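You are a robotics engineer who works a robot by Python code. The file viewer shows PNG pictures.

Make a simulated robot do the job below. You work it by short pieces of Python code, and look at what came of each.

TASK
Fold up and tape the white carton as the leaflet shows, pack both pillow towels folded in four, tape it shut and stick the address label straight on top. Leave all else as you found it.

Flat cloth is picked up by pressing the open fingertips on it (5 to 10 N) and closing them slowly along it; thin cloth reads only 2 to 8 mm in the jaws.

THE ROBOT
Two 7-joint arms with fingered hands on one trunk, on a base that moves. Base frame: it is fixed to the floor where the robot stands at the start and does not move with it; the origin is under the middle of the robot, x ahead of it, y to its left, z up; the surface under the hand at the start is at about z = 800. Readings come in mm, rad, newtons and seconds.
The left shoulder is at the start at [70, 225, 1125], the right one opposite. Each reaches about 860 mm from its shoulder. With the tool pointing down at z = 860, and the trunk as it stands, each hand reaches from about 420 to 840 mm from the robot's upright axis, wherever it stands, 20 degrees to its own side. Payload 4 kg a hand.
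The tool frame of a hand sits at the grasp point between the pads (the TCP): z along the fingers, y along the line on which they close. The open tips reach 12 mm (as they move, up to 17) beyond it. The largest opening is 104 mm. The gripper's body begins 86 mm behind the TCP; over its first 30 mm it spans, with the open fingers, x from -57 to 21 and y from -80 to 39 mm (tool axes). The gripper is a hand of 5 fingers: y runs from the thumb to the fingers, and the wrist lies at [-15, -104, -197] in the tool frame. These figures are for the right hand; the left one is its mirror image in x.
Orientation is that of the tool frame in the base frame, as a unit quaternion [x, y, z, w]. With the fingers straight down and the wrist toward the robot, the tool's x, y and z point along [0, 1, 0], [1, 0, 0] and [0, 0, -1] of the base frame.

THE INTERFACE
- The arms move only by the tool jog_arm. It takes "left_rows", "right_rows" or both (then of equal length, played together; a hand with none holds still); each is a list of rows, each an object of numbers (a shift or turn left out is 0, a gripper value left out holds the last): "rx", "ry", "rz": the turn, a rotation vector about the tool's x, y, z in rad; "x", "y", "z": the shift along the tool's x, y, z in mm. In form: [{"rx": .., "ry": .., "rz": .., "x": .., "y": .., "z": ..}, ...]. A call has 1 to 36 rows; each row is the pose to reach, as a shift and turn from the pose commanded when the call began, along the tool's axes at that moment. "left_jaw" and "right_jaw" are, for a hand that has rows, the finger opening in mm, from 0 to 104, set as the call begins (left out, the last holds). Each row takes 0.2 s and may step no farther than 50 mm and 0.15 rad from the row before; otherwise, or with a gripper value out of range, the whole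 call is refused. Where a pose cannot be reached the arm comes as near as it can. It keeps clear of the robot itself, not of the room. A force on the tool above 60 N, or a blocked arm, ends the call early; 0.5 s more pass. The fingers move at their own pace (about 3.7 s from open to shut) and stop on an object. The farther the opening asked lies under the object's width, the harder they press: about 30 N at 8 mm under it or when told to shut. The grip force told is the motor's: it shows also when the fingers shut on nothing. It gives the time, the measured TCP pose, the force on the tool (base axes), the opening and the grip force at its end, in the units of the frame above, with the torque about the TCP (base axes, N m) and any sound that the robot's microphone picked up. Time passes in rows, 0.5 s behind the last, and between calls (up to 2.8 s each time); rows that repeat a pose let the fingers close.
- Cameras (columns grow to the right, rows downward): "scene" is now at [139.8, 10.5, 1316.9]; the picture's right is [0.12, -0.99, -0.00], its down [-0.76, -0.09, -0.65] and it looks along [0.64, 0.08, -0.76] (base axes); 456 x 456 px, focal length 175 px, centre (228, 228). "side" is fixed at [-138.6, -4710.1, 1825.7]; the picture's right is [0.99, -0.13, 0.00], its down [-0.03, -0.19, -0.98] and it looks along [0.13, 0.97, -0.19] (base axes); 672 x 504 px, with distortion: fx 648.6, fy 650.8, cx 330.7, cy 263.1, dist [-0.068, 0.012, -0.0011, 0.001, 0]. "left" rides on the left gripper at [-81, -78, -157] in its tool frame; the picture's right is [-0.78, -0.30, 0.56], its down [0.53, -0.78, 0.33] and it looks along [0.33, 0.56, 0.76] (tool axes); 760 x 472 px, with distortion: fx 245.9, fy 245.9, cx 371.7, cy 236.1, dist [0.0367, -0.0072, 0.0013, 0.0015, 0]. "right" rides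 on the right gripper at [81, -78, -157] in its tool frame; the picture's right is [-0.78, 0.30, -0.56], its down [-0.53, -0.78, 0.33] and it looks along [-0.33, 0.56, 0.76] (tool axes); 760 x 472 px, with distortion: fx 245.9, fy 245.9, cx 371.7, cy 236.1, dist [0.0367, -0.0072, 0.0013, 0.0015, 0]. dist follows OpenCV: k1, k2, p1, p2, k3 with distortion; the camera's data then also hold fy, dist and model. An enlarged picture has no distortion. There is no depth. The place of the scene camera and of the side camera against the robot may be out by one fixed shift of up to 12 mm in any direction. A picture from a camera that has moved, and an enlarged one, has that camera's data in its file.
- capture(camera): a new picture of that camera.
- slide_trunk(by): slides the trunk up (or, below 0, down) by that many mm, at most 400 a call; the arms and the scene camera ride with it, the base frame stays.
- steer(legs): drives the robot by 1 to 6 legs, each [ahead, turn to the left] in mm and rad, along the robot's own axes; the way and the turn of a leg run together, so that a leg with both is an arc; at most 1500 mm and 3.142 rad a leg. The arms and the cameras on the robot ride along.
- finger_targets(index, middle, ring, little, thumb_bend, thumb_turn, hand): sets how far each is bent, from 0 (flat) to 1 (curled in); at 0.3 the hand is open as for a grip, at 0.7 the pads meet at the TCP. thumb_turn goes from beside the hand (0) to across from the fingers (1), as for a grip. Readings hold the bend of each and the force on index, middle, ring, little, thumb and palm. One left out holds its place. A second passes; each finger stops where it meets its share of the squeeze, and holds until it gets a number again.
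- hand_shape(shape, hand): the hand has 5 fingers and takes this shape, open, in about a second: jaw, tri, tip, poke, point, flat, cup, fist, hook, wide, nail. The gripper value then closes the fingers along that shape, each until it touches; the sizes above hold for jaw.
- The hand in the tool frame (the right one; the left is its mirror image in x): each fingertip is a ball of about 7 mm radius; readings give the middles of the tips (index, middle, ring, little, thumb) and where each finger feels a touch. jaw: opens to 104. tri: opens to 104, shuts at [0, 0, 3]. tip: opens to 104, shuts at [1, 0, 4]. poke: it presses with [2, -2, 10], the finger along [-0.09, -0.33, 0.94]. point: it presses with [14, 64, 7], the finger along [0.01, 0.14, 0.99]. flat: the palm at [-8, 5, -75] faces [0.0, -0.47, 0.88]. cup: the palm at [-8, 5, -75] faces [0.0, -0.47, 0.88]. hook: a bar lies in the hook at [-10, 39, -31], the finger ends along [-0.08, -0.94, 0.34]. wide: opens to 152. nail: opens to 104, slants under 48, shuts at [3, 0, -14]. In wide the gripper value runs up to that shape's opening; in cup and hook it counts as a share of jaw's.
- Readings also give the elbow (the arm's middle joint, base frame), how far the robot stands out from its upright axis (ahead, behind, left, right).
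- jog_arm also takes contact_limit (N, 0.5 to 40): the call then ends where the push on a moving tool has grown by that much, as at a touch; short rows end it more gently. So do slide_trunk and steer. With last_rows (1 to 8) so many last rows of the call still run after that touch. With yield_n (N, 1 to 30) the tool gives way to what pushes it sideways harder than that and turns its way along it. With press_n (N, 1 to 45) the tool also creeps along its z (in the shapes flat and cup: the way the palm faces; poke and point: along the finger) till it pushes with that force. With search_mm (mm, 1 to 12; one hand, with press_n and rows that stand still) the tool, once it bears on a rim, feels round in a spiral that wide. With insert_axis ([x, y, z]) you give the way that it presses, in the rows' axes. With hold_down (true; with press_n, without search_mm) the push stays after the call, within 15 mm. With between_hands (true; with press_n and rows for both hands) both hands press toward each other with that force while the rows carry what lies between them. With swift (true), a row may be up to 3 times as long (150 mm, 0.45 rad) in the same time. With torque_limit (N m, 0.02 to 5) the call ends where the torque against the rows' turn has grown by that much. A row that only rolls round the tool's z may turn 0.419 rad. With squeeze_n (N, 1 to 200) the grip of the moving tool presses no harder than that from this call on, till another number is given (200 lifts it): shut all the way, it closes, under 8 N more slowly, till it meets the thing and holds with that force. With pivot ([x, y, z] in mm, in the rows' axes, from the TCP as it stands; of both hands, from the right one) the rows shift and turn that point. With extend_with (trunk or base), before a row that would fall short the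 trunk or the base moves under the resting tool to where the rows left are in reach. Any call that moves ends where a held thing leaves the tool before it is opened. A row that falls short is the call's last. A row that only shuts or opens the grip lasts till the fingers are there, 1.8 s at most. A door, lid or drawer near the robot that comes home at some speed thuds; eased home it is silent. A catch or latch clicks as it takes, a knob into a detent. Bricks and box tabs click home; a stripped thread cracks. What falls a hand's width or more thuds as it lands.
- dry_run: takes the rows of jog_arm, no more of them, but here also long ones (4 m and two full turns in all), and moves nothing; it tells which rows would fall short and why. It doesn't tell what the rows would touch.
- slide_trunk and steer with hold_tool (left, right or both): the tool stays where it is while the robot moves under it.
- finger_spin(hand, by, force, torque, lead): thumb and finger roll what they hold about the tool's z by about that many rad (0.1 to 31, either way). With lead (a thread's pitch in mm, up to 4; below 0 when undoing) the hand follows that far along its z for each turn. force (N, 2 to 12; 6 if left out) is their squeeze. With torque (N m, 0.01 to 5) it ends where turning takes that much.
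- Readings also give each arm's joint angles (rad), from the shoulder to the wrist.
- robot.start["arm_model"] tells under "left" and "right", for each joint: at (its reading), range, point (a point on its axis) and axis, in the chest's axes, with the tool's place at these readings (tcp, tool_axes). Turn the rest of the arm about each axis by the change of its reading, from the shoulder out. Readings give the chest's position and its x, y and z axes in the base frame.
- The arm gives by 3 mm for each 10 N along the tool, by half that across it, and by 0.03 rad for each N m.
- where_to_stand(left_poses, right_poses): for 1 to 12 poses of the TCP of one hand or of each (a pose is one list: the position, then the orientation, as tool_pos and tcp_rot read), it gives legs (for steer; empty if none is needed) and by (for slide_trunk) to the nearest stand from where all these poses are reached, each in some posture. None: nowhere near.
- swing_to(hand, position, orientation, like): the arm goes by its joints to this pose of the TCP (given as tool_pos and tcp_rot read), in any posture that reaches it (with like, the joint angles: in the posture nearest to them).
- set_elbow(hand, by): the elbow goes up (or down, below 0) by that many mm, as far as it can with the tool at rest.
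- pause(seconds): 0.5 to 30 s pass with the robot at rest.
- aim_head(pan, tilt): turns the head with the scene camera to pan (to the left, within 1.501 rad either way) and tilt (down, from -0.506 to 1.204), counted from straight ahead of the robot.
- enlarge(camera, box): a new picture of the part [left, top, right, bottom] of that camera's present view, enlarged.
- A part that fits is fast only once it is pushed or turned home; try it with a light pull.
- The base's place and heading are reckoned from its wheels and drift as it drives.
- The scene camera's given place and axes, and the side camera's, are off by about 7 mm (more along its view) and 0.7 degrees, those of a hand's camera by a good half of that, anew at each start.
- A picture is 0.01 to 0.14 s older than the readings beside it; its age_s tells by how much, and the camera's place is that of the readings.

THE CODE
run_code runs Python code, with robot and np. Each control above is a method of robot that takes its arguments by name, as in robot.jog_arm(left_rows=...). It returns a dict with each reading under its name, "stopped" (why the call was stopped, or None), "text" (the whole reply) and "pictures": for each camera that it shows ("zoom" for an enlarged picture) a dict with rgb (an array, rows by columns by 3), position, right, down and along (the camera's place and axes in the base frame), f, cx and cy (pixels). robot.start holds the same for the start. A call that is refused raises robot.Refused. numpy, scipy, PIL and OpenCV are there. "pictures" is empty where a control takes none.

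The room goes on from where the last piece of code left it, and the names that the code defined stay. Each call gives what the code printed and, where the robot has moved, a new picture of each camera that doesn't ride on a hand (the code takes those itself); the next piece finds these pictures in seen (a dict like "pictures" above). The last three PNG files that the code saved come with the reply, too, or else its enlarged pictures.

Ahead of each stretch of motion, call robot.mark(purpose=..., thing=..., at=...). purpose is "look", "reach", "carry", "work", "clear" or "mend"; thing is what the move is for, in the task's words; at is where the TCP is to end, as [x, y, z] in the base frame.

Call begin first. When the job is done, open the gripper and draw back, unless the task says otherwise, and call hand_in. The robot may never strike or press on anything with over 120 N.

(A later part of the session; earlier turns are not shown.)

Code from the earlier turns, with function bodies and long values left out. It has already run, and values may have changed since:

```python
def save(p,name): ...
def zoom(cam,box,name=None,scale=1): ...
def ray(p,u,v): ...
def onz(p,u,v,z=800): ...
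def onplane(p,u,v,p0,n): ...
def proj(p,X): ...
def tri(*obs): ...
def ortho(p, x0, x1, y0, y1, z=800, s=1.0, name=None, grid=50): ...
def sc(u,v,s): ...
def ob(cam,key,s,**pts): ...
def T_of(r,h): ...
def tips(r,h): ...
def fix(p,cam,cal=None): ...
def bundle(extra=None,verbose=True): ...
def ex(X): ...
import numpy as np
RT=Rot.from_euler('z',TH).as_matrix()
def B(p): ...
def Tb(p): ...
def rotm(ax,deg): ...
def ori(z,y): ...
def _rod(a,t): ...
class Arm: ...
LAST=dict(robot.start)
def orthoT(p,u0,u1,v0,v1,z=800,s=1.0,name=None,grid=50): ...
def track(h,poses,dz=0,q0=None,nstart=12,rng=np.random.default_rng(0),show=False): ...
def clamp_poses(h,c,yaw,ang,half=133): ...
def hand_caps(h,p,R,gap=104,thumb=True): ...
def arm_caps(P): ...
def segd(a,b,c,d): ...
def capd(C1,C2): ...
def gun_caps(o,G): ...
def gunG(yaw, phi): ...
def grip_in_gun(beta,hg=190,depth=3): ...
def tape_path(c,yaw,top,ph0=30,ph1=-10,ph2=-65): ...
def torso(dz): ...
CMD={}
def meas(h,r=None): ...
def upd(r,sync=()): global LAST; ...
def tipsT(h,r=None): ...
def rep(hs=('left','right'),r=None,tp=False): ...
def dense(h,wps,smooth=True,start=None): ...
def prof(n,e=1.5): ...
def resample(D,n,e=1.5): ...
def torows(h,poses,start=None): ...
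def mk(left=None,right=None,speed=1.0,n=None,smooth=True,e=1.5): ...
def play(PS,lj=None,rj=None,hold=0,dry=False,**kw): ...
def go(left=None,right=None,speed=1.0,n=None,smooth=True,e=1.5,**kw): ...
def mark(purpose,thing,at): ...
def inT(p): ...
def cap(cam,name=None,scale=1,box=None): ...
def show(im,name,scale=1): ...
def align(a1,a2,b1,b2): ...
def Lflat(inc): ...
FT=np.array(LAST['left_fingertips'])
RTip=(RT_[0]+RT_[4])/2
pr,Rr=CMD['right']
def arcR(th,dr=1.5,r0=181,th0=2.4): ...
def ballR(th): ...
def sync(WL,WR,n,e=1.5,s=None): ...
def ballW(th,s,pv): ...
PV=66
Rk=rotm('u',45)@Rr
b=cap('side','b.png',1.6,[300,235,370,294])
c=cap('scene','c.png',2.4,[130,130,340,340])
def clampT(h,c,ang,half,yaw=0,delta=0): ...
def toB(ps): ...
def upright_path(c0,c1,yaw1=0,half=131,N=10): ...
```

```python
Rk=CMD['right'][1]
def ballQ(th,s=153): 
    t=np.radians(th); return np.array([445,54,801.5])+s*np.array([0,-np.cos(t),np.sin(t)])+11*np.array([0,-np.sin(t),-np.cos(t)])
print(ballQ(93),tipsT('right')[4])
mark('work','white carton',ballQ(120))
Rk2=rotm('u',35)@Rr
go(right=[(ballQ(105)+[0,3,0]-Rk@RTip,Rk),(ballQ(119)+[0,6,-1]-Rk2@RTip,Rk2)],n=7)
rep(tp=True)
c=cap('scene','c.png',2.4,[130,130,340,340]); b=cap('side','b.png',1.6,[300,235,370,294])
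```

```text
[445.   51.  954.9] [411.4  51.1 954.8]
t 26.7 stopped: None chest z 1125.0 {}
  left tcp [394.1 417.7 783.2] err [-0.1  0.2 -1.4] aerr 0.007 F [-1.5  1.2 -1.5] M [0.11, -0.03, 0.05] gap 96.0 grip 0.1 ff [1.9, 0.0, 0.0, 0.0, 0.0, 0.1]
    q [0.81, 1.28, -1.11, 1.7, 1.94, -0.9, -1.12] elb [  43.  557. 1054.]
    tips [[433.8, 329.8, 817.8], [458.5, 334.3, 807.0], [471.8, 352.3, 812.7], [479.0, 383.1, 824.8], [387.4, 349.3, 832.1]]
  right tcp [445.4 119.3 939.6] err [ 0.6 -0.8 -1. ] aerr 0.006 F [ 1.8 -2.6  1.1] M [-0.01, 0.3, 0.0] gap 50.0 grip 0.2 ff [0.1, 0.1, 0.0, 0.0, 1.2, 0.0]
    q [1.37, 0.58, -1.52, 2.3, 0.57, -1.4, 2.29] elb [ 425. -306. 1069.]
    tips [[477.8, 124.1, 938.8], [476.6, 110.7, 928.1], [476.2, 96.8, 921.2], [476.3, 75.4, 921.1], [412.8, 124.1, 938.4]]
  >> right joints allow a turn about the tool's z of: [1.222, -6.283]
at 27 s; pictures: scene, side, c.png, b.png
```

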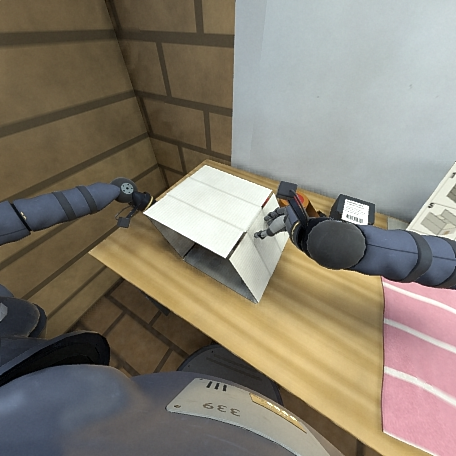

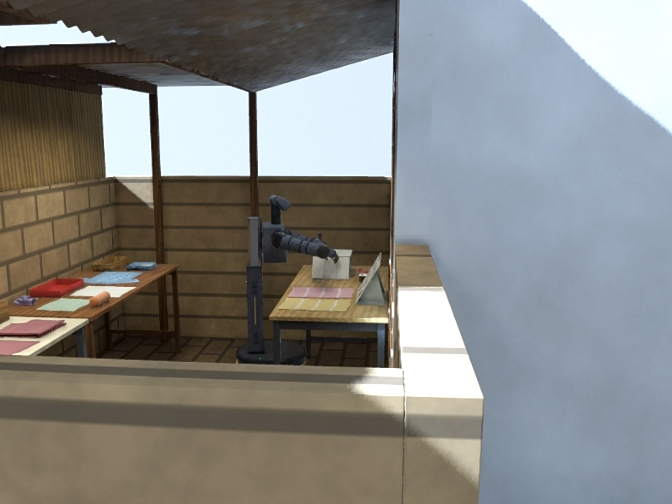

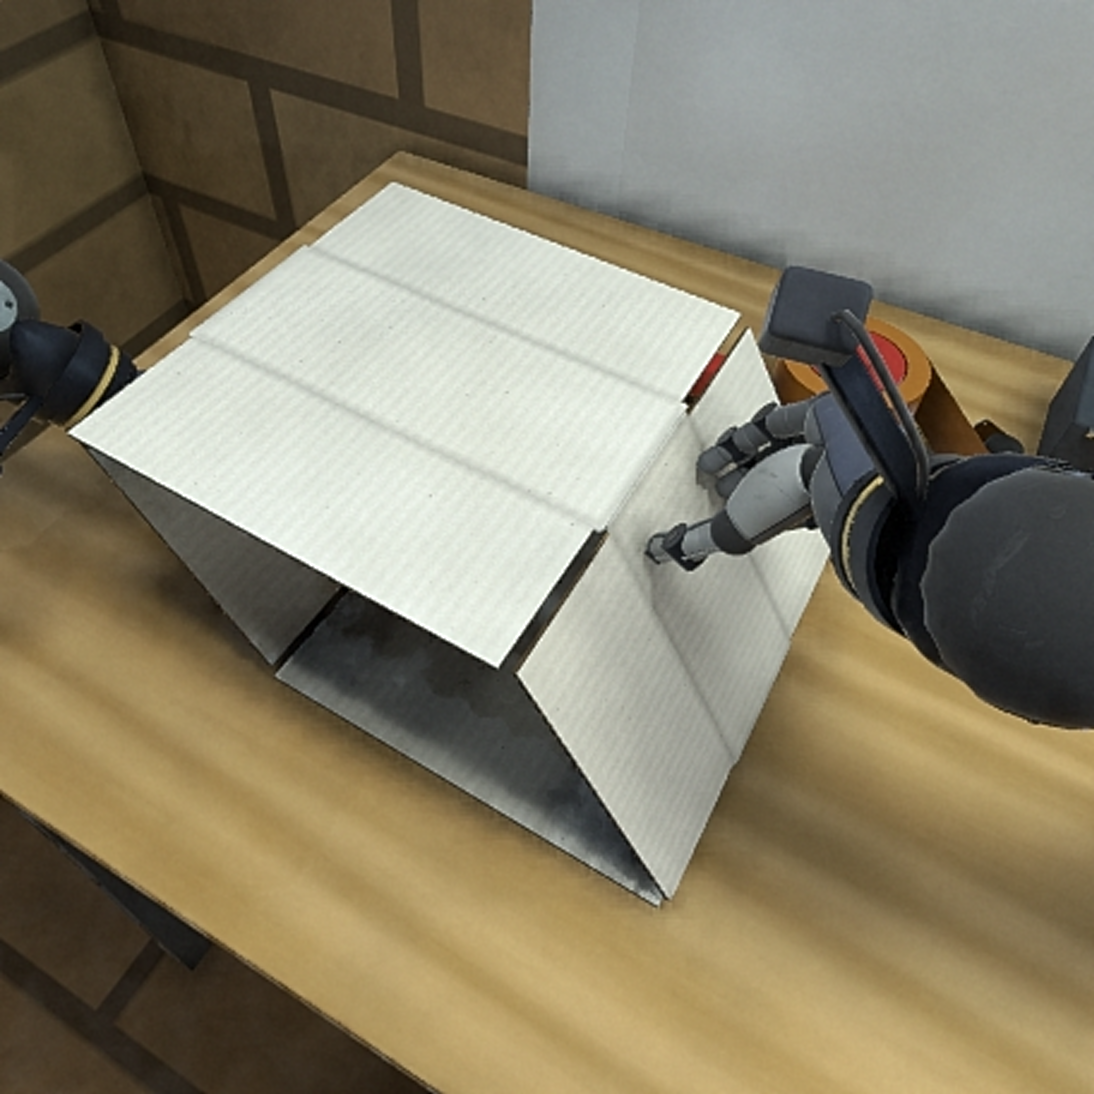

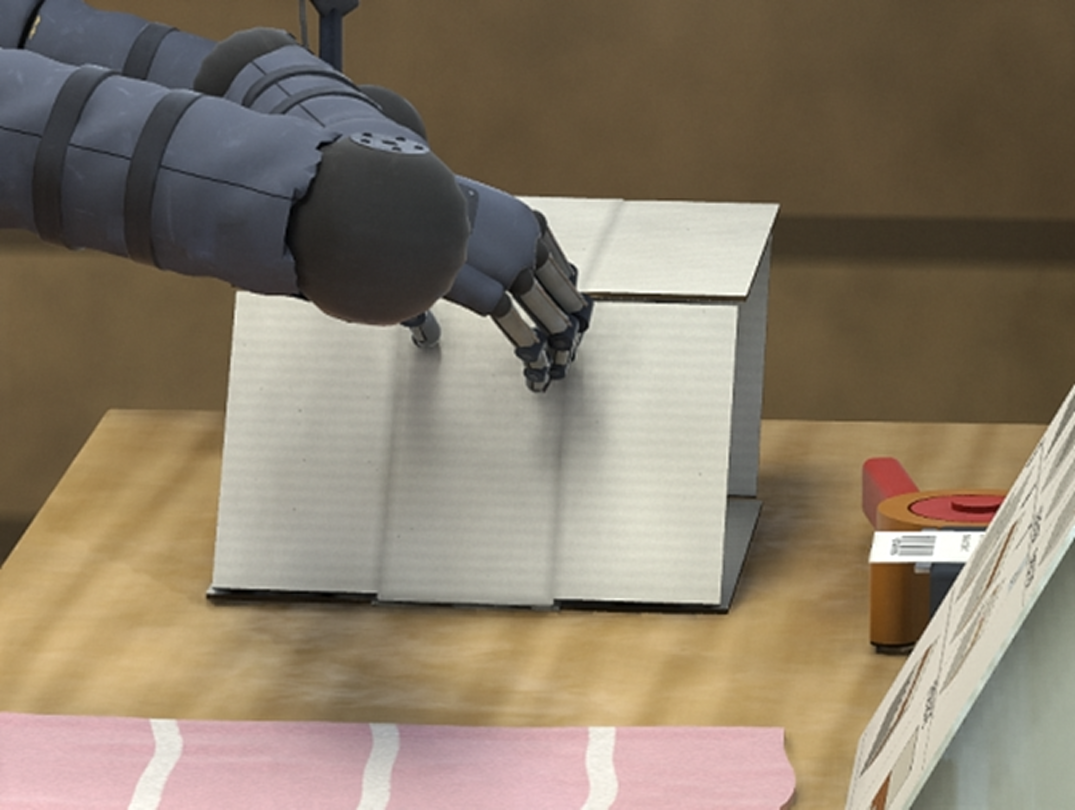

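```python
C0=np.array([445,190,893.])
pR,RRc=clampT('right',C0,0,133+16); pL,RLc=clampT('left',C0,0,133+32)
mark('reach','white carton',pR)
Rm=rotm('u',55)@Rr
PS=mk(right=[(ballQ(100)-Rk@RTip,Rk),(np.array([445,34,935]),Rm),(pR,RRc)],left=[(CMD['left'][0]+[10,22,45],CMD['left'][1]),(pL,RLc)],n=16)
# clearance of the flat left fingers from the leaning wall and the table
for i,(p,R) in enumerate(PS['left']):
    t=p+FT@R.T
    if i%2==0: print(i,t[:,1].min().round(),t[:,2].min().round(),t[np.argmin(t[:,1])].round(),PS['right'][i][0].round())
play(PS,dry=True)
```

```text
0 340.0 823.0 [435. 340. 823.] [445. 114. 943.]
2 362.0 872.0 [456. 362. 874.] [445.  75. 954.]
4 374.0 886.0 [477. 374. 899.] [445.  46. 947.]
6 387.0 887.0 [497. 387. 916.] [445.  33. 932.]
8 398.0 881.0 [514. 398. 925.] [445.  32. 921.]
10 404.0 871.0 [527. 404. 926.] [445.  31. 911.]
12 402.0 857.0 [535. 402. 919.] [445.  30. 902.]
14 389.0 841.0 [552. 389. 885.] [445.  30. 894.]
dry 16 rows: every row is in reach
left fingertips at the last pose, as now bent (base frame): [[613.0, 274.0, 904.0], [618.0, 261.0, 881.0], [612.0, 268.0, 860.0], [593.0, 285.0, 837.0], [576.0, 299.0, 932.0]]
right fingertips at the last pose, as now bent (base frame): [[473.0, -67.0, 898.0], [473.0, -67.0, 881.0], [473.0, -71.0, 865.0], [473.0, -83.0, 849.0], [410.0, -54.0, 892.0]]
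at 27 s; pictures: scene, side
```

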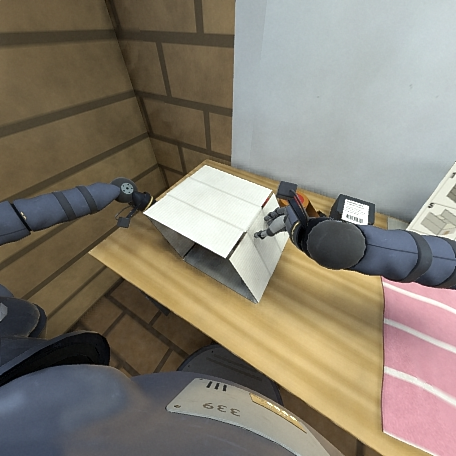

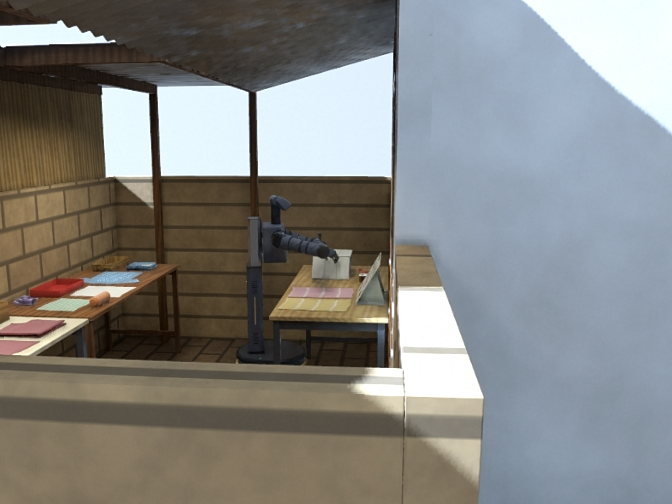

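```python
play(PS)
upd(robot.hand_shape(shape='jaw',hand='left'))
rep(tp=True)
c=cap('scene','c.png',2.4,[130,130,340,340]); b=cap('side','b.png',1.6,[300,235,370,294])
```

```text
t 31.3 stopped: None chest z 1125.4 {}
  left tcp [444.3 365.6 891.8] err [-0.7 -0.4 -1.2] aerr 0.003 F [-1.7 -1.7  1.2] M [0.15, 0.59, -0.01] gap 100.0 grip 0.1 ff [0.0, 0.0, 0.0, 0.0, 0.1, 0.0]
    q [0.34, 0.99, -0.52, 1.37, 2.74, -1.04, -0.24] elb [ 43. 515. 952.]
    tips [[503.7, 361.8, 897.8], [506.5, 361.2, 881.8], [510.2, 367.1, 863.8], [504.5, 386.7, 848.3], [392.3, 362.2, 901.2]]
  right tcp [445.1  29.3 891.5] err [ 0.1 -0.7 -1.5] aerr 0.009 F [ 4.8 -1.   0.6] M [-0.09, -0.07, 0.48] gap 49.8 grip 0.0 ff [0.4, 0.0, 0.0, 0.1, 0.0, 0.0]
    q [-0.03, 0.8, -0.62, 2.16, -0.81, -0.12, 2.99] elb [ 172. -429.  888.]
    tips [[477.1, 33.1, 897.3], [477.3, 32.9, 880.1], [478.2, 29.5, 865.0], [479.7, 16.1, 848.4], [412.4, 33.0, 891.8]]
at 32 s; pictures: scene, side, c.png, b.png
```

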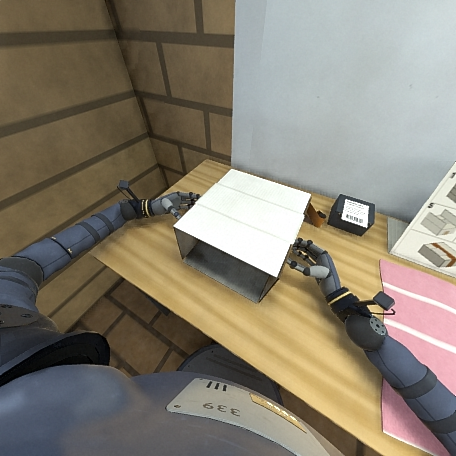

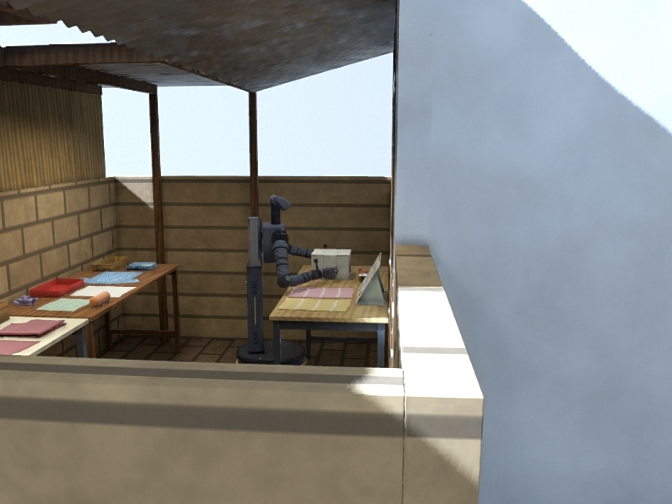

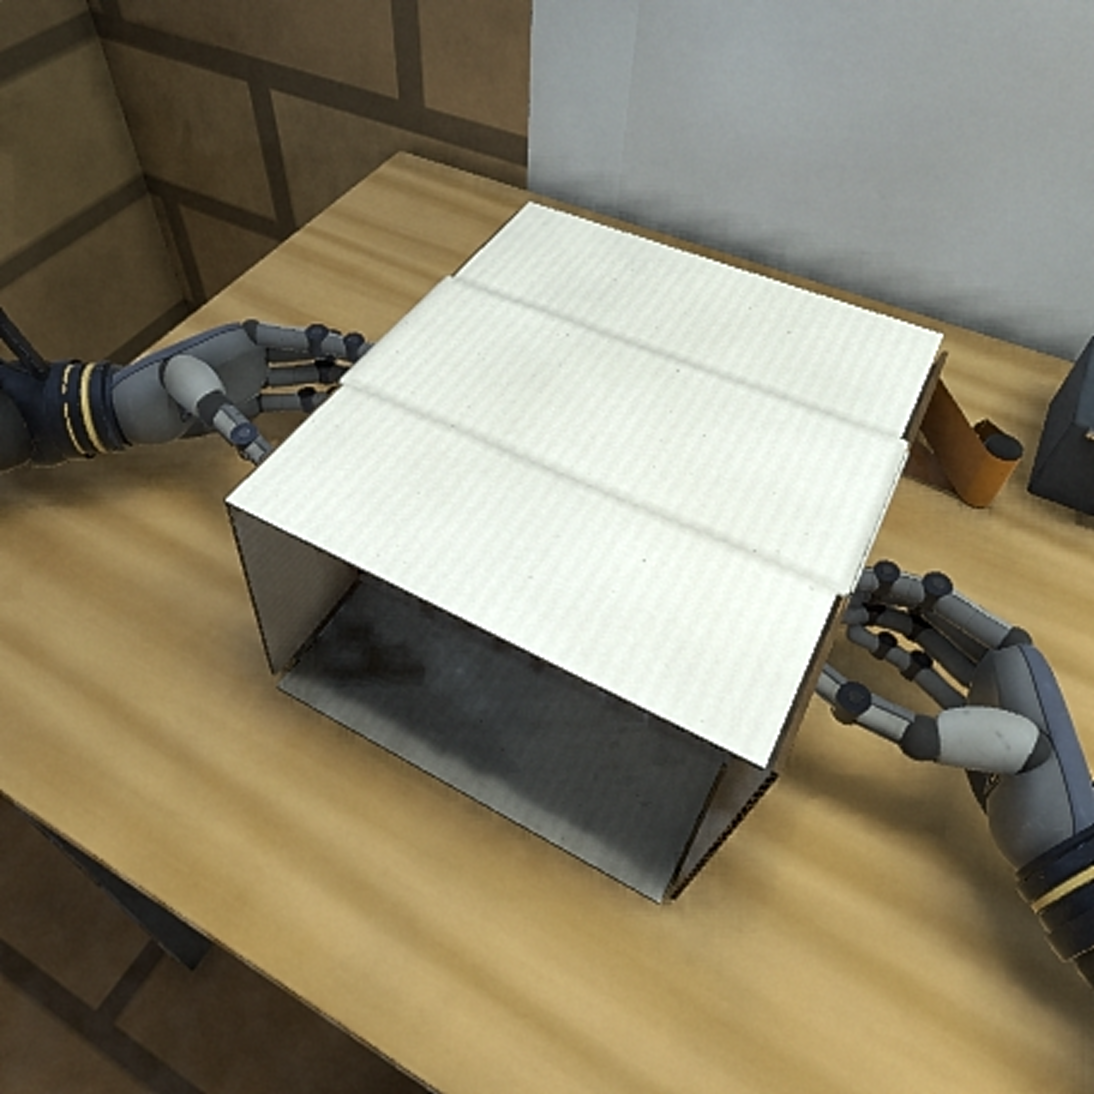

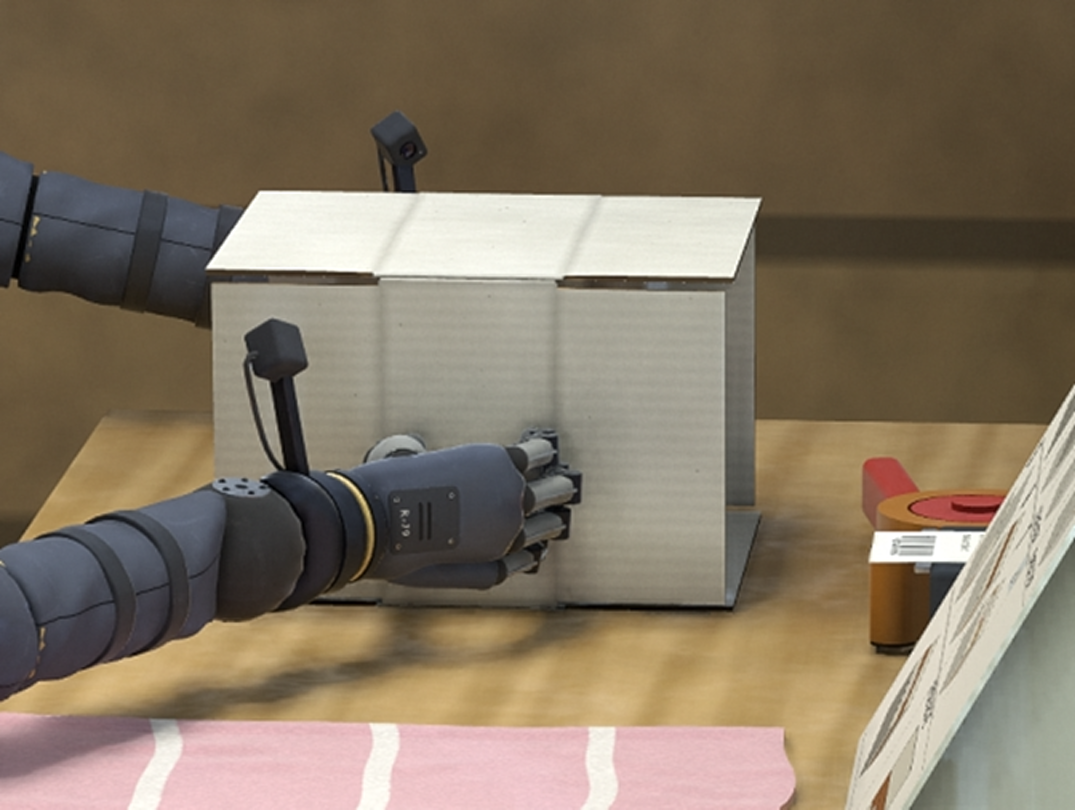

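```python
for n,(u,v),z in [('tNL',(226,499),982),('tNR',(766,768),982),('tFL',(529,202),982),('tFR',(942,335),982),('bNL',(277,688),803),('bNR',(660,903),803)]:
    print(n,onz(c,u/2.4,v/2.4,z))
C0=np.array([445,186,893.])
pR,RRc=clampT('right',C0+[0,0,4],0,132); pL,RLc=clampT('left',C0+[0,0,-4],0,132)
mark('reach','white carton',pL)
go(left=[(pL,RLc)],right=[(pR,RRc)],n=11,e=4,lj=50)
rep(tp=True)
c=cap('scene','c.png',2.4,[130,130,340,340])
```

```text
tNL [307.7 299.4 982. ]
tNR [306.   42.1 982. ]
tFL [593.2 298.5 982. ]
tFR [591.7  41.9 982. ]
bNL [304.5 309.6 803. ]
bNR [304.3  57.1 803. ]
t 35.1 stopped: None chest z 1125.1 {}
  left tcp [445.  332.1 888.4] err [-0.   3.1 -0.6] aerr 0.002 F [-2.5  4.8  3.8] M [0.19, 0.46, 0.09] gap 50.0 grip 0.1 ff [0.0, 4.8, 0.0, 0.1, 1.8, 0.0]
    q [0.21, 0.85, -0.3, 1.47, 2.49, -1.01, -0.09] elb [ 35. 487. 911.]
    tips [[475.6, 327.9, 894.5], [476.3, 328.3, 877.1], [477.7, 331.7, 860.8], [479.8, 344.0, 845.5], [412.5, 328.2, 888.6]]
  right tcp [445.7  40.6 895.9] err [ 0.7 -2.4 -1.1] aerr 0.009 F [ 3.9 -6.   0.6] M [-0.11, 0.12, 0.33] gap 49.7 grip 0.0 ff [2.8, 0.0, 0.0, 0.0, 3.3, 0.1]
    q [-0.02, 0.76, -0.62, 2.17, -0.52, -0.14, 2.68] elb [ 174. -418.  879.]
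    tips [[477.7, 44.4, 901.7], [477.9, 44.2, 884.5], [478.8, 40.8, 869.4], [480.3, 27.3, 852.8], [412.9, 44.3, 896.2]]
  >> left joints allow a turn about the tool's z of: [1.396, -2.443]
  >> right joints allow a turn about the tool's z of: [3.316, -6.283]
at 35 s; pictures: scene, side, c.png
```

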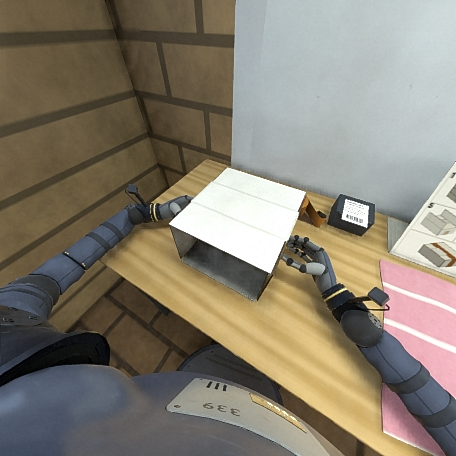

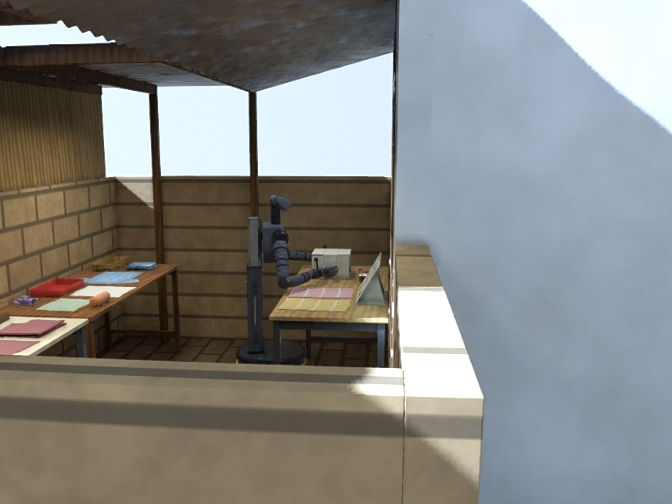

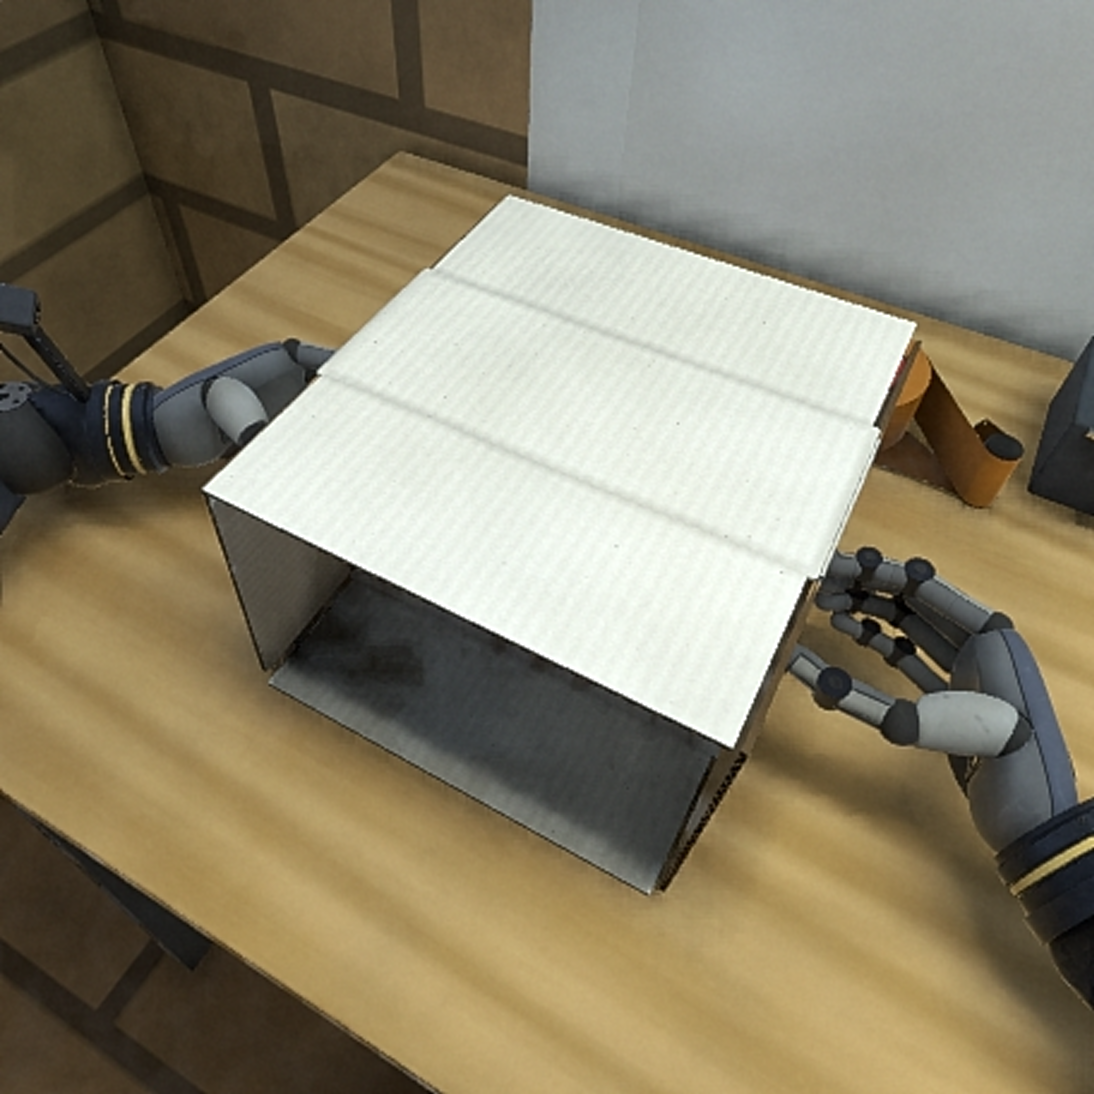

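```python
def rigid(c0,Rw,c1,H0):
    return {h:(np.array(c1)+Rw@(p-c0),Rw@R) for h,(p,R) in H0.items()}
H0={h:CMD[h] for h in CMD}
C1=np.array([402,150,942.]); WL=[];WR=[]
for t in np.linspace(0,1,13)[1:]:
    a=90*t; al=np.radians(a)
    cc=(1-t)*C0+t*C1; cc[2]=800+142.5*np.sin(al)+93*np.cos(al)+16*np.sin(np.pi*t)**0.6+8*t
    g=rigid(C0,rotm('z',-4*t)@rotm('v',a),cc,H0); WL.append(g['left']); WR.append(g['right'])
PS=sync(WL,WR,22,e=3)
print(PS['left'][-1][0],PS['right'][-1][0])
play(PS,dry=True)
for h in PS:
    Q,E,PP,m=track(h,toB(PS[h][::4]+[PS[h][-1]]),0,q0=np.array(LAST[h+'_joint angles']),show=True)
```

```text
[408.  292.9 950.5] [396.    7.1 950.5]
dry 22 rows: right hand would fall short: row 10, 11, 12, 13, 14, 15 (row 10: joint 4 at its end (1 is at the shoulder); short by 7.0 mm and 0.07 rad; another posture of the arm reaches the last pose; with extend_with the robot looks for a place from which the rows are in reach)
left fingertips at the last pose, as now bent (base frame): [[464.0, 196.0, 918.0], [448.0, 202.0, 918.0], [433.0, 209.0, 916.0], [421.0, 225.0, 915.0], [458.0, 198.0, 982.0]]
right fingertips at the last pose, as now bent (base frame): [[396.0, -74.0, 918.0], [379.0, -69.0, 918.0], [363.0, -68.0, 917.0], [344.0, -75.0, 915.0], [390.0, -73.0, 983.0]]
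[0.18, 0.77, -0.18, 1.49, 2.34, -1.06, 0.01] 0.1 elb [132. 452. 893.] wr [442. 444. 878.]
[0.2, 0.91, -0.18, 1.68, 2.22, -1.01, 0.49] 0.0 elb [130. 484. 928.] wr [437. 440. 954.]
[0.34, 1.05, -0.26, 1.77, 2.14, -1.08, 0.96] 0.0 elb [144. 508. 971.] wr [ 441.  432. 1022.]
[0.52, 1.09, -0.39, 1.77, 2.1, -1.26, 1.34] 0.0 elb [166. 514. 996.] wr [ 455.  422. 1064.]
[0.69, 1.06, -0.54, 1.72, 2.09, -1.45, 1.62] 0.0 elb [ 191.  508. 1005.] wr [ 477.  409. 1075.]
[0.78, 1.02, -0.68, 1.64, 2.1, -1.58, 1.79] 0.0 elb [ 210.  499. 1005.] wr [ 499.  396. 1057.]
[0.8, 1.02, -0.71, 1.63, 2.12, -1.57, 1.79] 0.0 elb [ 211.  500. 1008.] wr [ 500.  395. 1055.]
[-0.02, 0.75, -0.61, 2.18, -0.29, -0.15, 2.46] 0.0 elb [  82. -443.  877.] wr [ 300. -222.  886.]
[0.12, 0.9, -0.64, 2.39, 0.14, -0.47, 2.45] 0.0 elb [ 112. -475.  913.] wr [ 289. -225.  962.]
[0.15, 0.82, -0.42, 2.48, 0.71, -0.82, 2.31] 9.7 elb [ 123. -461.  900.] wr [ 294. -234. 1025.]
[0.21, 0.67, -0.23, 2.48, 1.04, -1.22, 2.39] 16.5 elb [ 144. -426.  873.] wr [ 307. -245. 1066.]
[0.23, 0.61, -0.16, 2.48, 1.19, -1.42, 2.62] 4.2 elb [ 150. -413.  865.] wr [ 309. -251. 1077.]
[0.16, 0.62, -0.14, 2.43, 1.32, -1.45, 2.74] 0.0 elb [ 133. -415.  862.] wr [ 319. -260. 1057.]
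[0.16, 0.63, -0.15, 2.43, 1.33, -1.43, 2.74] 0.0 elb [ 132. -418.  864.] wr [ 320. -261. 1055.]
at 35 s; pictures: scene, side
```

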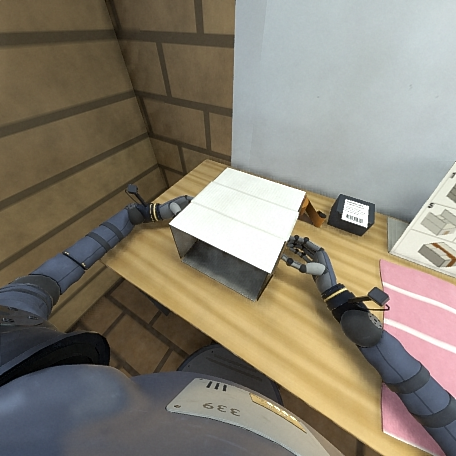

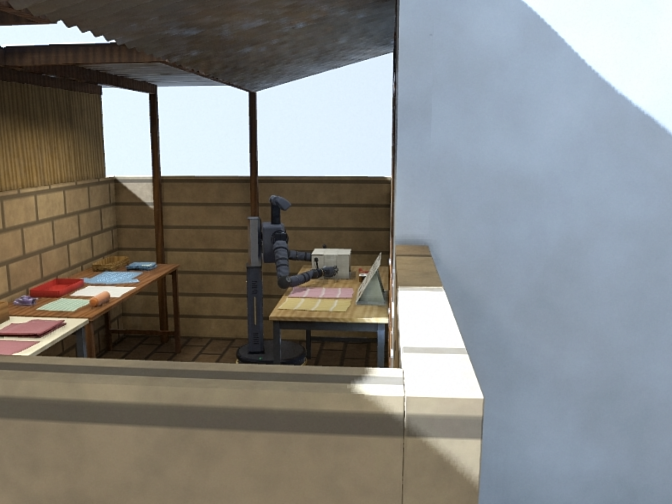

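```python
C1=np.array([405,145,942.]); WL=[];WR=[]
for t in np.linspace(0,1,17)[1:]:
    a=90*min(1,t/0.92); al=np.radians(a); w=np.clip((t-0.55)/0.45,0,1); w=w*w*(3-2*w)
    cc=np.array([445+10*np.sin(np.pi*min(1,t/.8))-40*w,186-41*min(1,t/.6),800+142.5*np.sin(al)+93*np.cos(al)+14*np.sin(np.pi*t)**0.6+8*t])
    g=rigid(C0,rotm('z',-3*w)@rotm('v',a),cc,H0); WL.append(g['left']); WR.append(g['right'])
PS=sync(WL,WR,24,e=3)
r=play(PS,dry=True)
for h in ['right']:
    Q,E,PP,m=track(h,toB(PS[h][::3]+[PS[h][-1]]),0,q0=np.array(LAST[h+'_joint angles']),show=True)
```

```text
dry 24 rows: every row is in reach
left fingertips at the last pose, as now bent (base frame): [[463.0, 191.0, 918.0], [447.0, 196.0, 918.0], [433.0, 203.0, 916.0], [420.0, 219.0, 915.0], [458.0, 193.0, 982.0]]
right fingertips at the last pose, as now bent (base frame): [[400.0, -80.0, 918.0], [383.0, -75.0, 918.0], [367.0, -75.0, 917.0], [348.0, -82.0, 915.0], [394.0, -79.0, 983.0]]
[-0.01, 0.76, -0.61, 2.18, -0.29, -0.14, 2.46] 0.0 elb [  83. -443.  877.] wr [ 301. -222.  886.]
[0.11, 0.88, -0.64, 2.3, 0.08, -0.34, 2.4] 0.0 elb [ 110. -471.  908.] wr [ 304. -231.  939.]
[0.24, 0.97, -0.61, 2.38, 0.49, -0.54, 2.39] 0.0 elb [ 132. -490.  937.] wr [ 311. -242.  994.]
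[0.33, 1.0, -0.53, 2.41, 0.86, -0.71, 2.41] 0.0 elb [ 147. -498.  955.] wr [ 322. -254. 1038.]
[0.4, 1.02, -0.47, 2.38, 1.15, -0.86, 2.45] 0.0 elb [ 156. -502.  966.] wr [ 334. -267. 1066.]
[0.41, 1.01, -0.43, 2.38, 1.32, -0.99, 2.56] 0.0 elb [ 160. -500.  965.] wr [ 337. -271. 1078.]
[0.37, 1.0, -0.41, 2.4, 1.43, -1.06, 2.71] 0.1 elb [ 154. -498.  959.] wr [ 330. -269. 1072.]
[0.32, 0.99, -0.41, 2.39, 1.48, -1.07, 2.76] 0.1 elb [ 145. -496.  952.] wr [ 329. -268. 1057.]
[0.3, 0.98, -0.4, 2.4, 1.47, -1.08, 2.76] 0.1 elb [ 144. -495.  949.] wr [ 328. -268. 1055.]
at 35 s; pictures: scene, side
```

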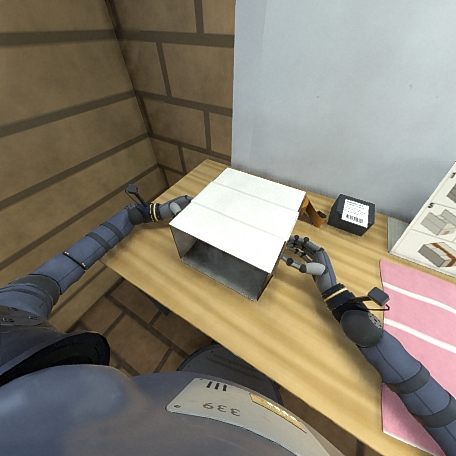

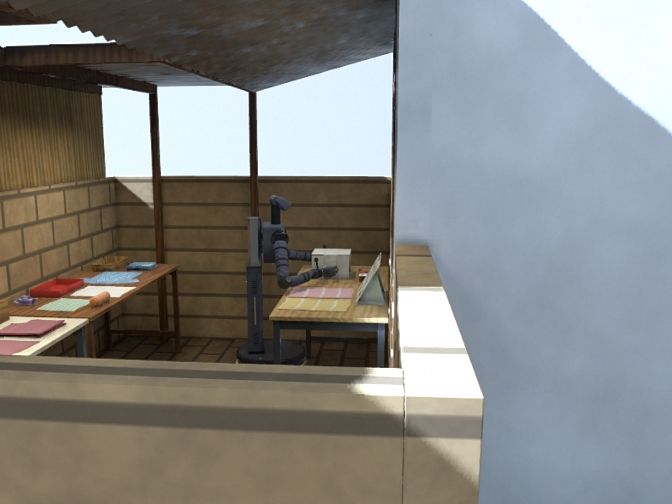

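```python
mark('carry','white carton',PS['left'][-1][0])
play(PS)
rep(tp=True)
c=cap('scene','c.png',2.4,[130,130,370,370]); b=cap('side','b.png',1.6,[290,225,380,294])
```

```text
t 40.4 stopped: None chest z 1124.6 {}
  left tcp [408.6 290.5 948.8] err [ 0.1  2.5 -1.7] aerr 0.006 F [-0.1  5.   0.8] M [0.08, 0.18, -0.27] gap 50.0 grip 0.1 ff [0.0, 0.7, 0.1, 0.0, 6.5, 0.0]
    q [0.91, 1.09, -0.9, 1.65, 2.19, -1.48, 1.76] elb [  99.  543. 1032.]
    tips [[414.3, 286.7, 916.4], [397.6, 287.6, 916.8], [380.9, 291.5, 916.2], [366.2, 304.5, 914.2], [408.8, 286.6, 981.3]]
  right tcp [401.9  -0.9 948.5] err [ 0.4 -2.9 -2. ] aerr 0.010 F [ 4.4 -8.4  0.1] M [0.1, 0.59, 0.25] gap 50.2 grip 0.0 ff [1.6, 0.8, 0.0, 0.0, 4.8, 0.0]
    q [0.64, 1.22, -0.84, 2.4, 1.56, -0.78, 2.78] elb [ 264. -486. 1031.]
    tips [[407.7, 2.9, 916.5], [390.5, 3.6, 916.4], [375.2, 1.1, 915.7], [357.9, -11.4, 914.1], [402.6, 2.6, 981.3]]
  >> left joints allow a turn about the tool's z of: [3.491, -1.047]
  >> right joints allow a turn about the tool's z of: [1.571, -0.349]
at 40 s; pictures: scene, side, c.png, b.png
```

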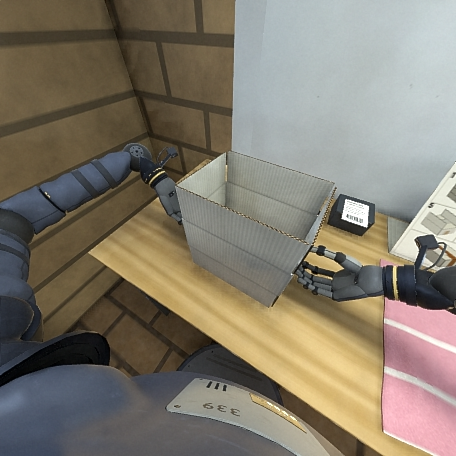

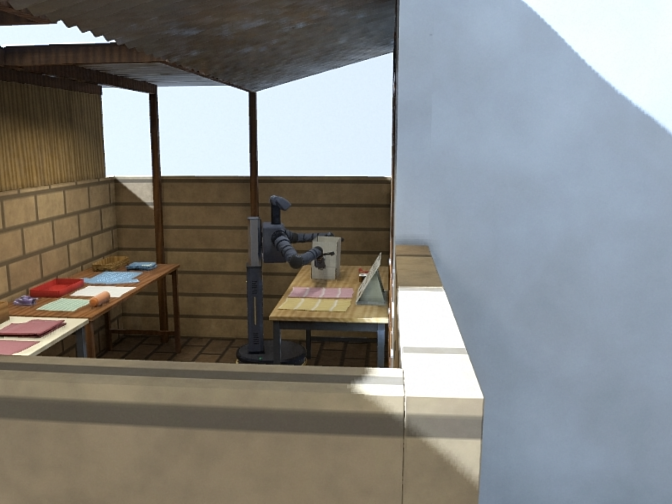

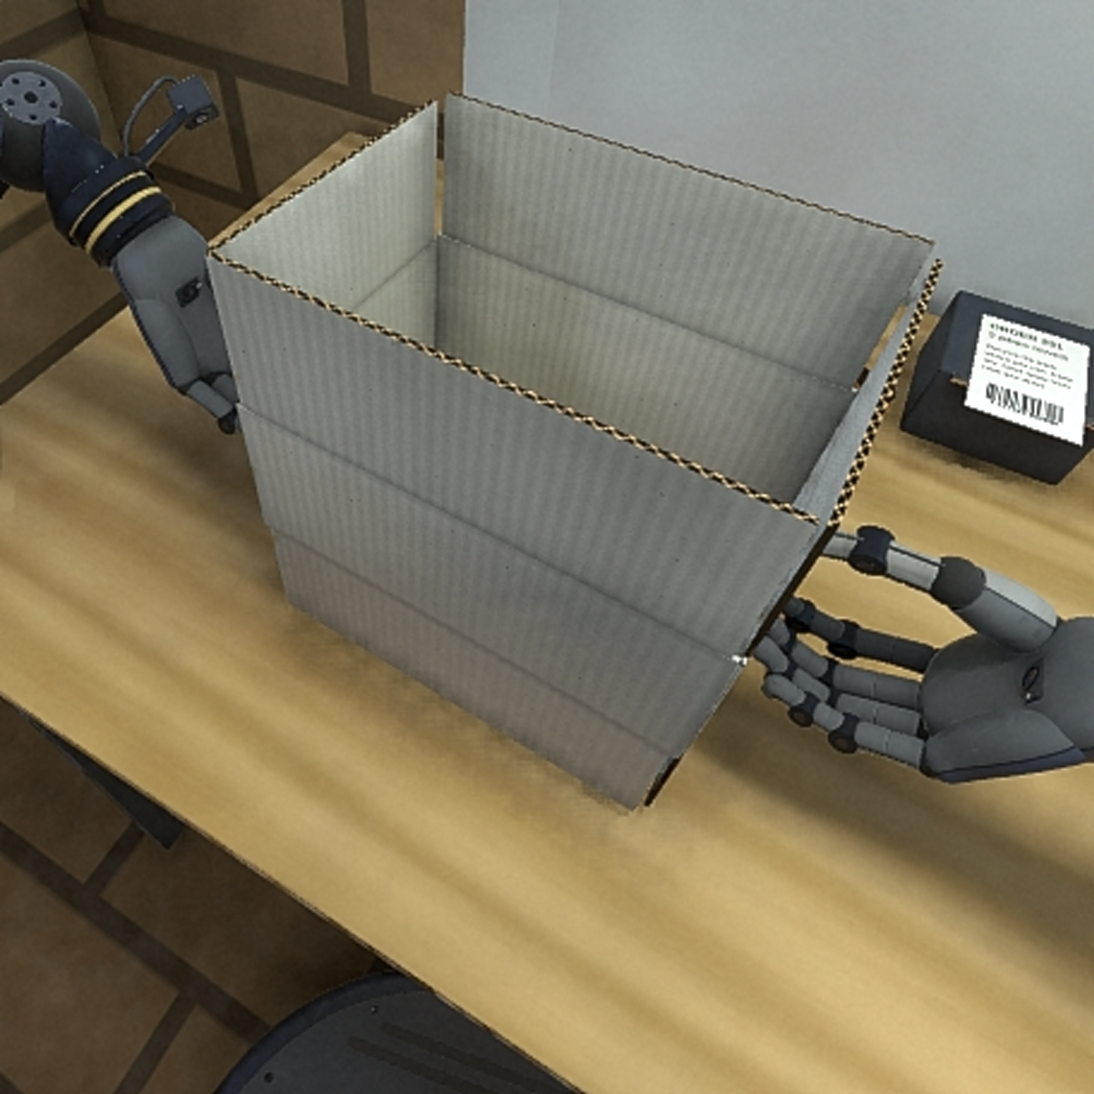

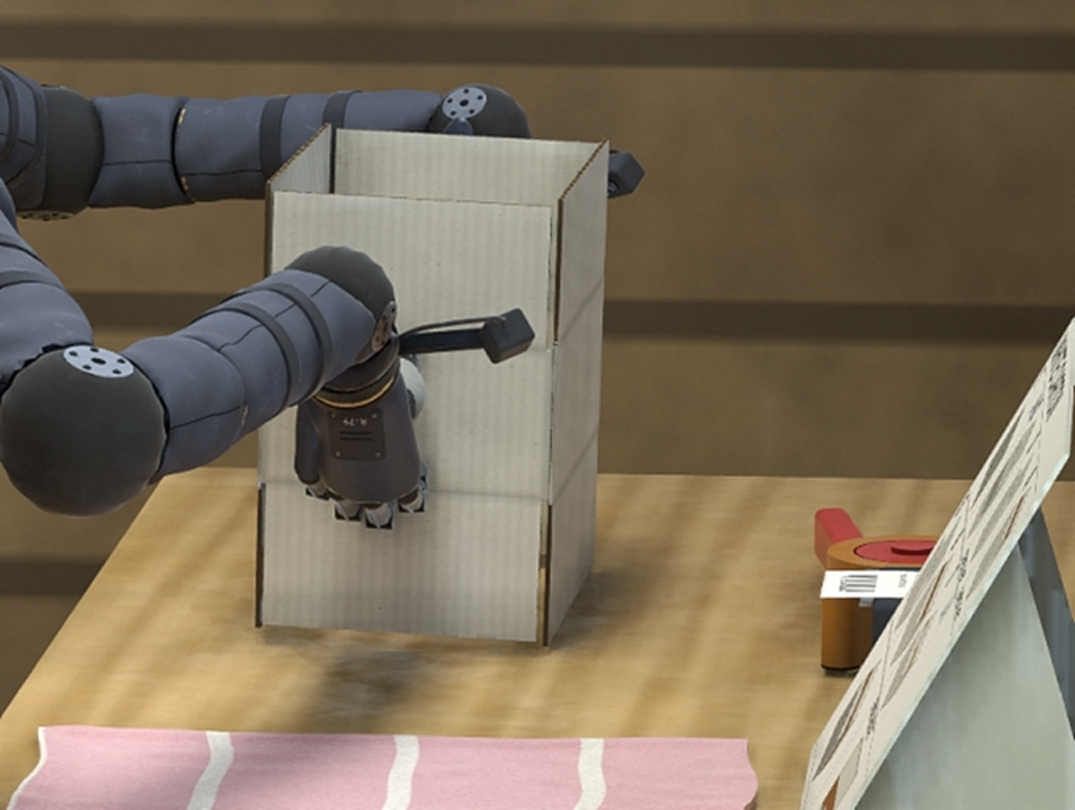

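```python
YAW=-3; CC=np.array([405,145,0.]); RC_=rotm('z',YAW)
def cw(a,b,z): return np.array([CC[0],CC[1],z])+RC_@np.array([a,b,0.])
H1={h:CMD[h] for h in CMD}
g=rigid(np.array([405,145,950.]),rotm('v',-1.2),np.array([404.5,145,943.]),H1)
mark('carry','white carton',g['left'][0])
go(left=[g['left']],right=[g['right']],n=3,e=1)
rep()
b=cap('side','b.png',1.6,[290,225,380,294])
TIP={'left':np.array([2.5,58.3,3.8]),'right':np.array([-2.9,58.3,3.4])}
def palm(h,tilt,yaw=0):   # fingers point inward, back of hand up
    s=1 if h=='left' else -1
    return RC_@rotm('z',yaw)@rotm('u',-s*tilt)@ori([0,0,-1],[0,-s,0])
W={}
for h in ['left','right']:
    s=1 if h=='left' else -1
    p,R=CMD[h]; out=RC_@np.array([0,s,0.])
    Rh=RC_@ori([0,-s,-0.45],[1,0,0])
    Rf=palm(h,25)
    W[h]=[(p+out*14,R),(p+out*45+[0,0,45],Rh),(cw(-s*25,s*153,1056)-Rf@TIP[h],Rf)]
PS=mk(left=W['left'],right=W['right'],speed=1.0)
def carton_clear(h,poses,gap,half=(93,135),ztop=1085):
    out=[]
    for p,R in poses:
        m=1e9
        for a,b,r in hand_caps(h,p,R,gap):
            for t in (0,.5,1):
                x=a+(b-a)*t; l=RC_.T@(x-[CC[0],CC[1],0])
                d=np.array([abs(l[0])-half[0],abs(l[1])-half[1],x[2]-ztop]); m=min(m,np.linalg.norm(np.maximum(d,0))+min(d.max(),0)-r)
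        out.append(round(m))
    return out
for h in PS: print(h,carton_clear(h,PS[h],104))
play(PS,dry=True)
```

```text
t 41.4 stopped: None chest z 1124.6 {}
  left tcp [408.4 290.5 941.8] err [ 0.5  2.5 -1.8] aerr 0.009 F [-3.   4.4  2. ] M [0.53, 0.0, 0.03] gap 49.7 grip 0.1 ff [0.0, 4.4, 0.0, 0.0, 2.0, 0.0]
    q [0.89, 1.09, -0.9, 1.66, 2.18, -1.46, 1.74] elb [  96.  543. 1030.]
  right tcp [401.6  -1.2 941.6] err [ 0.6 -3.2 -1.8] aerr 0.009 F [ 4.6 -8.1  1. ] M [-0.19, 0.54, 0.35] gap 48.6 grip 0.2 ff [2.7, 1.8, 0.0, 0.0, 2.0, 0.0]
    q [0.62, 1.22, -0.85, 2.4, 1.51, -0.76, 2.78] elb [ 262. -486. 1029.]
  >> left joints allow a turn about the tool's z of: [3.491, -1.222]
  >> right joints allow a turn about the tool's z of: [1.571, -0.349]
left [12, 16, 20, 23, 26, 28, 29, 31, 33, 34, 37, 39, 40, 37, 34, 30, 27, 23, 20, 17, 15, 13, 11, 10, 10, 10, 10]
right [12, 17, 20, 23, 26, 28, 29, 31, 33, 35, 37, 39, 40, 37, 34, 30, 27, 23, 20, 17, 15, 13, 11, 10, 10, 10, 10]
dry 27 rows: right hand would fall short: row 6, 7, 8, 9, 10, 11, 12, 13, 14, 15, 16, 17, 18 (row 6: joint 4 at its end (1 is at the shoulder); short by 6.0 mm and 0.14 rad; another posture of the arm reaches the last pose; with extend_with the robot looks for a place from which the rows are in reach)
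left fingertips at the last pose, as now bent (base frame): [[439.0, 236.0, 1044.0], [455.0, 232.0, 1044.0], [471.0, 228.0, 1048.0], [487.0, 227.0, 1060.0], [460.0, 292.0, 1017.0]]
right fingertips at the last pose, as now bent (base frame): [[396.0, -117.0, 1042.0], [413.0, -122.0, 1043.0], [428.0, -127.0, 1047.0], [443.0, -135.0, 1059.0], [386.0, -177.0, 1017.0]]
at 42 s; pictures: scene, side, b.png
```

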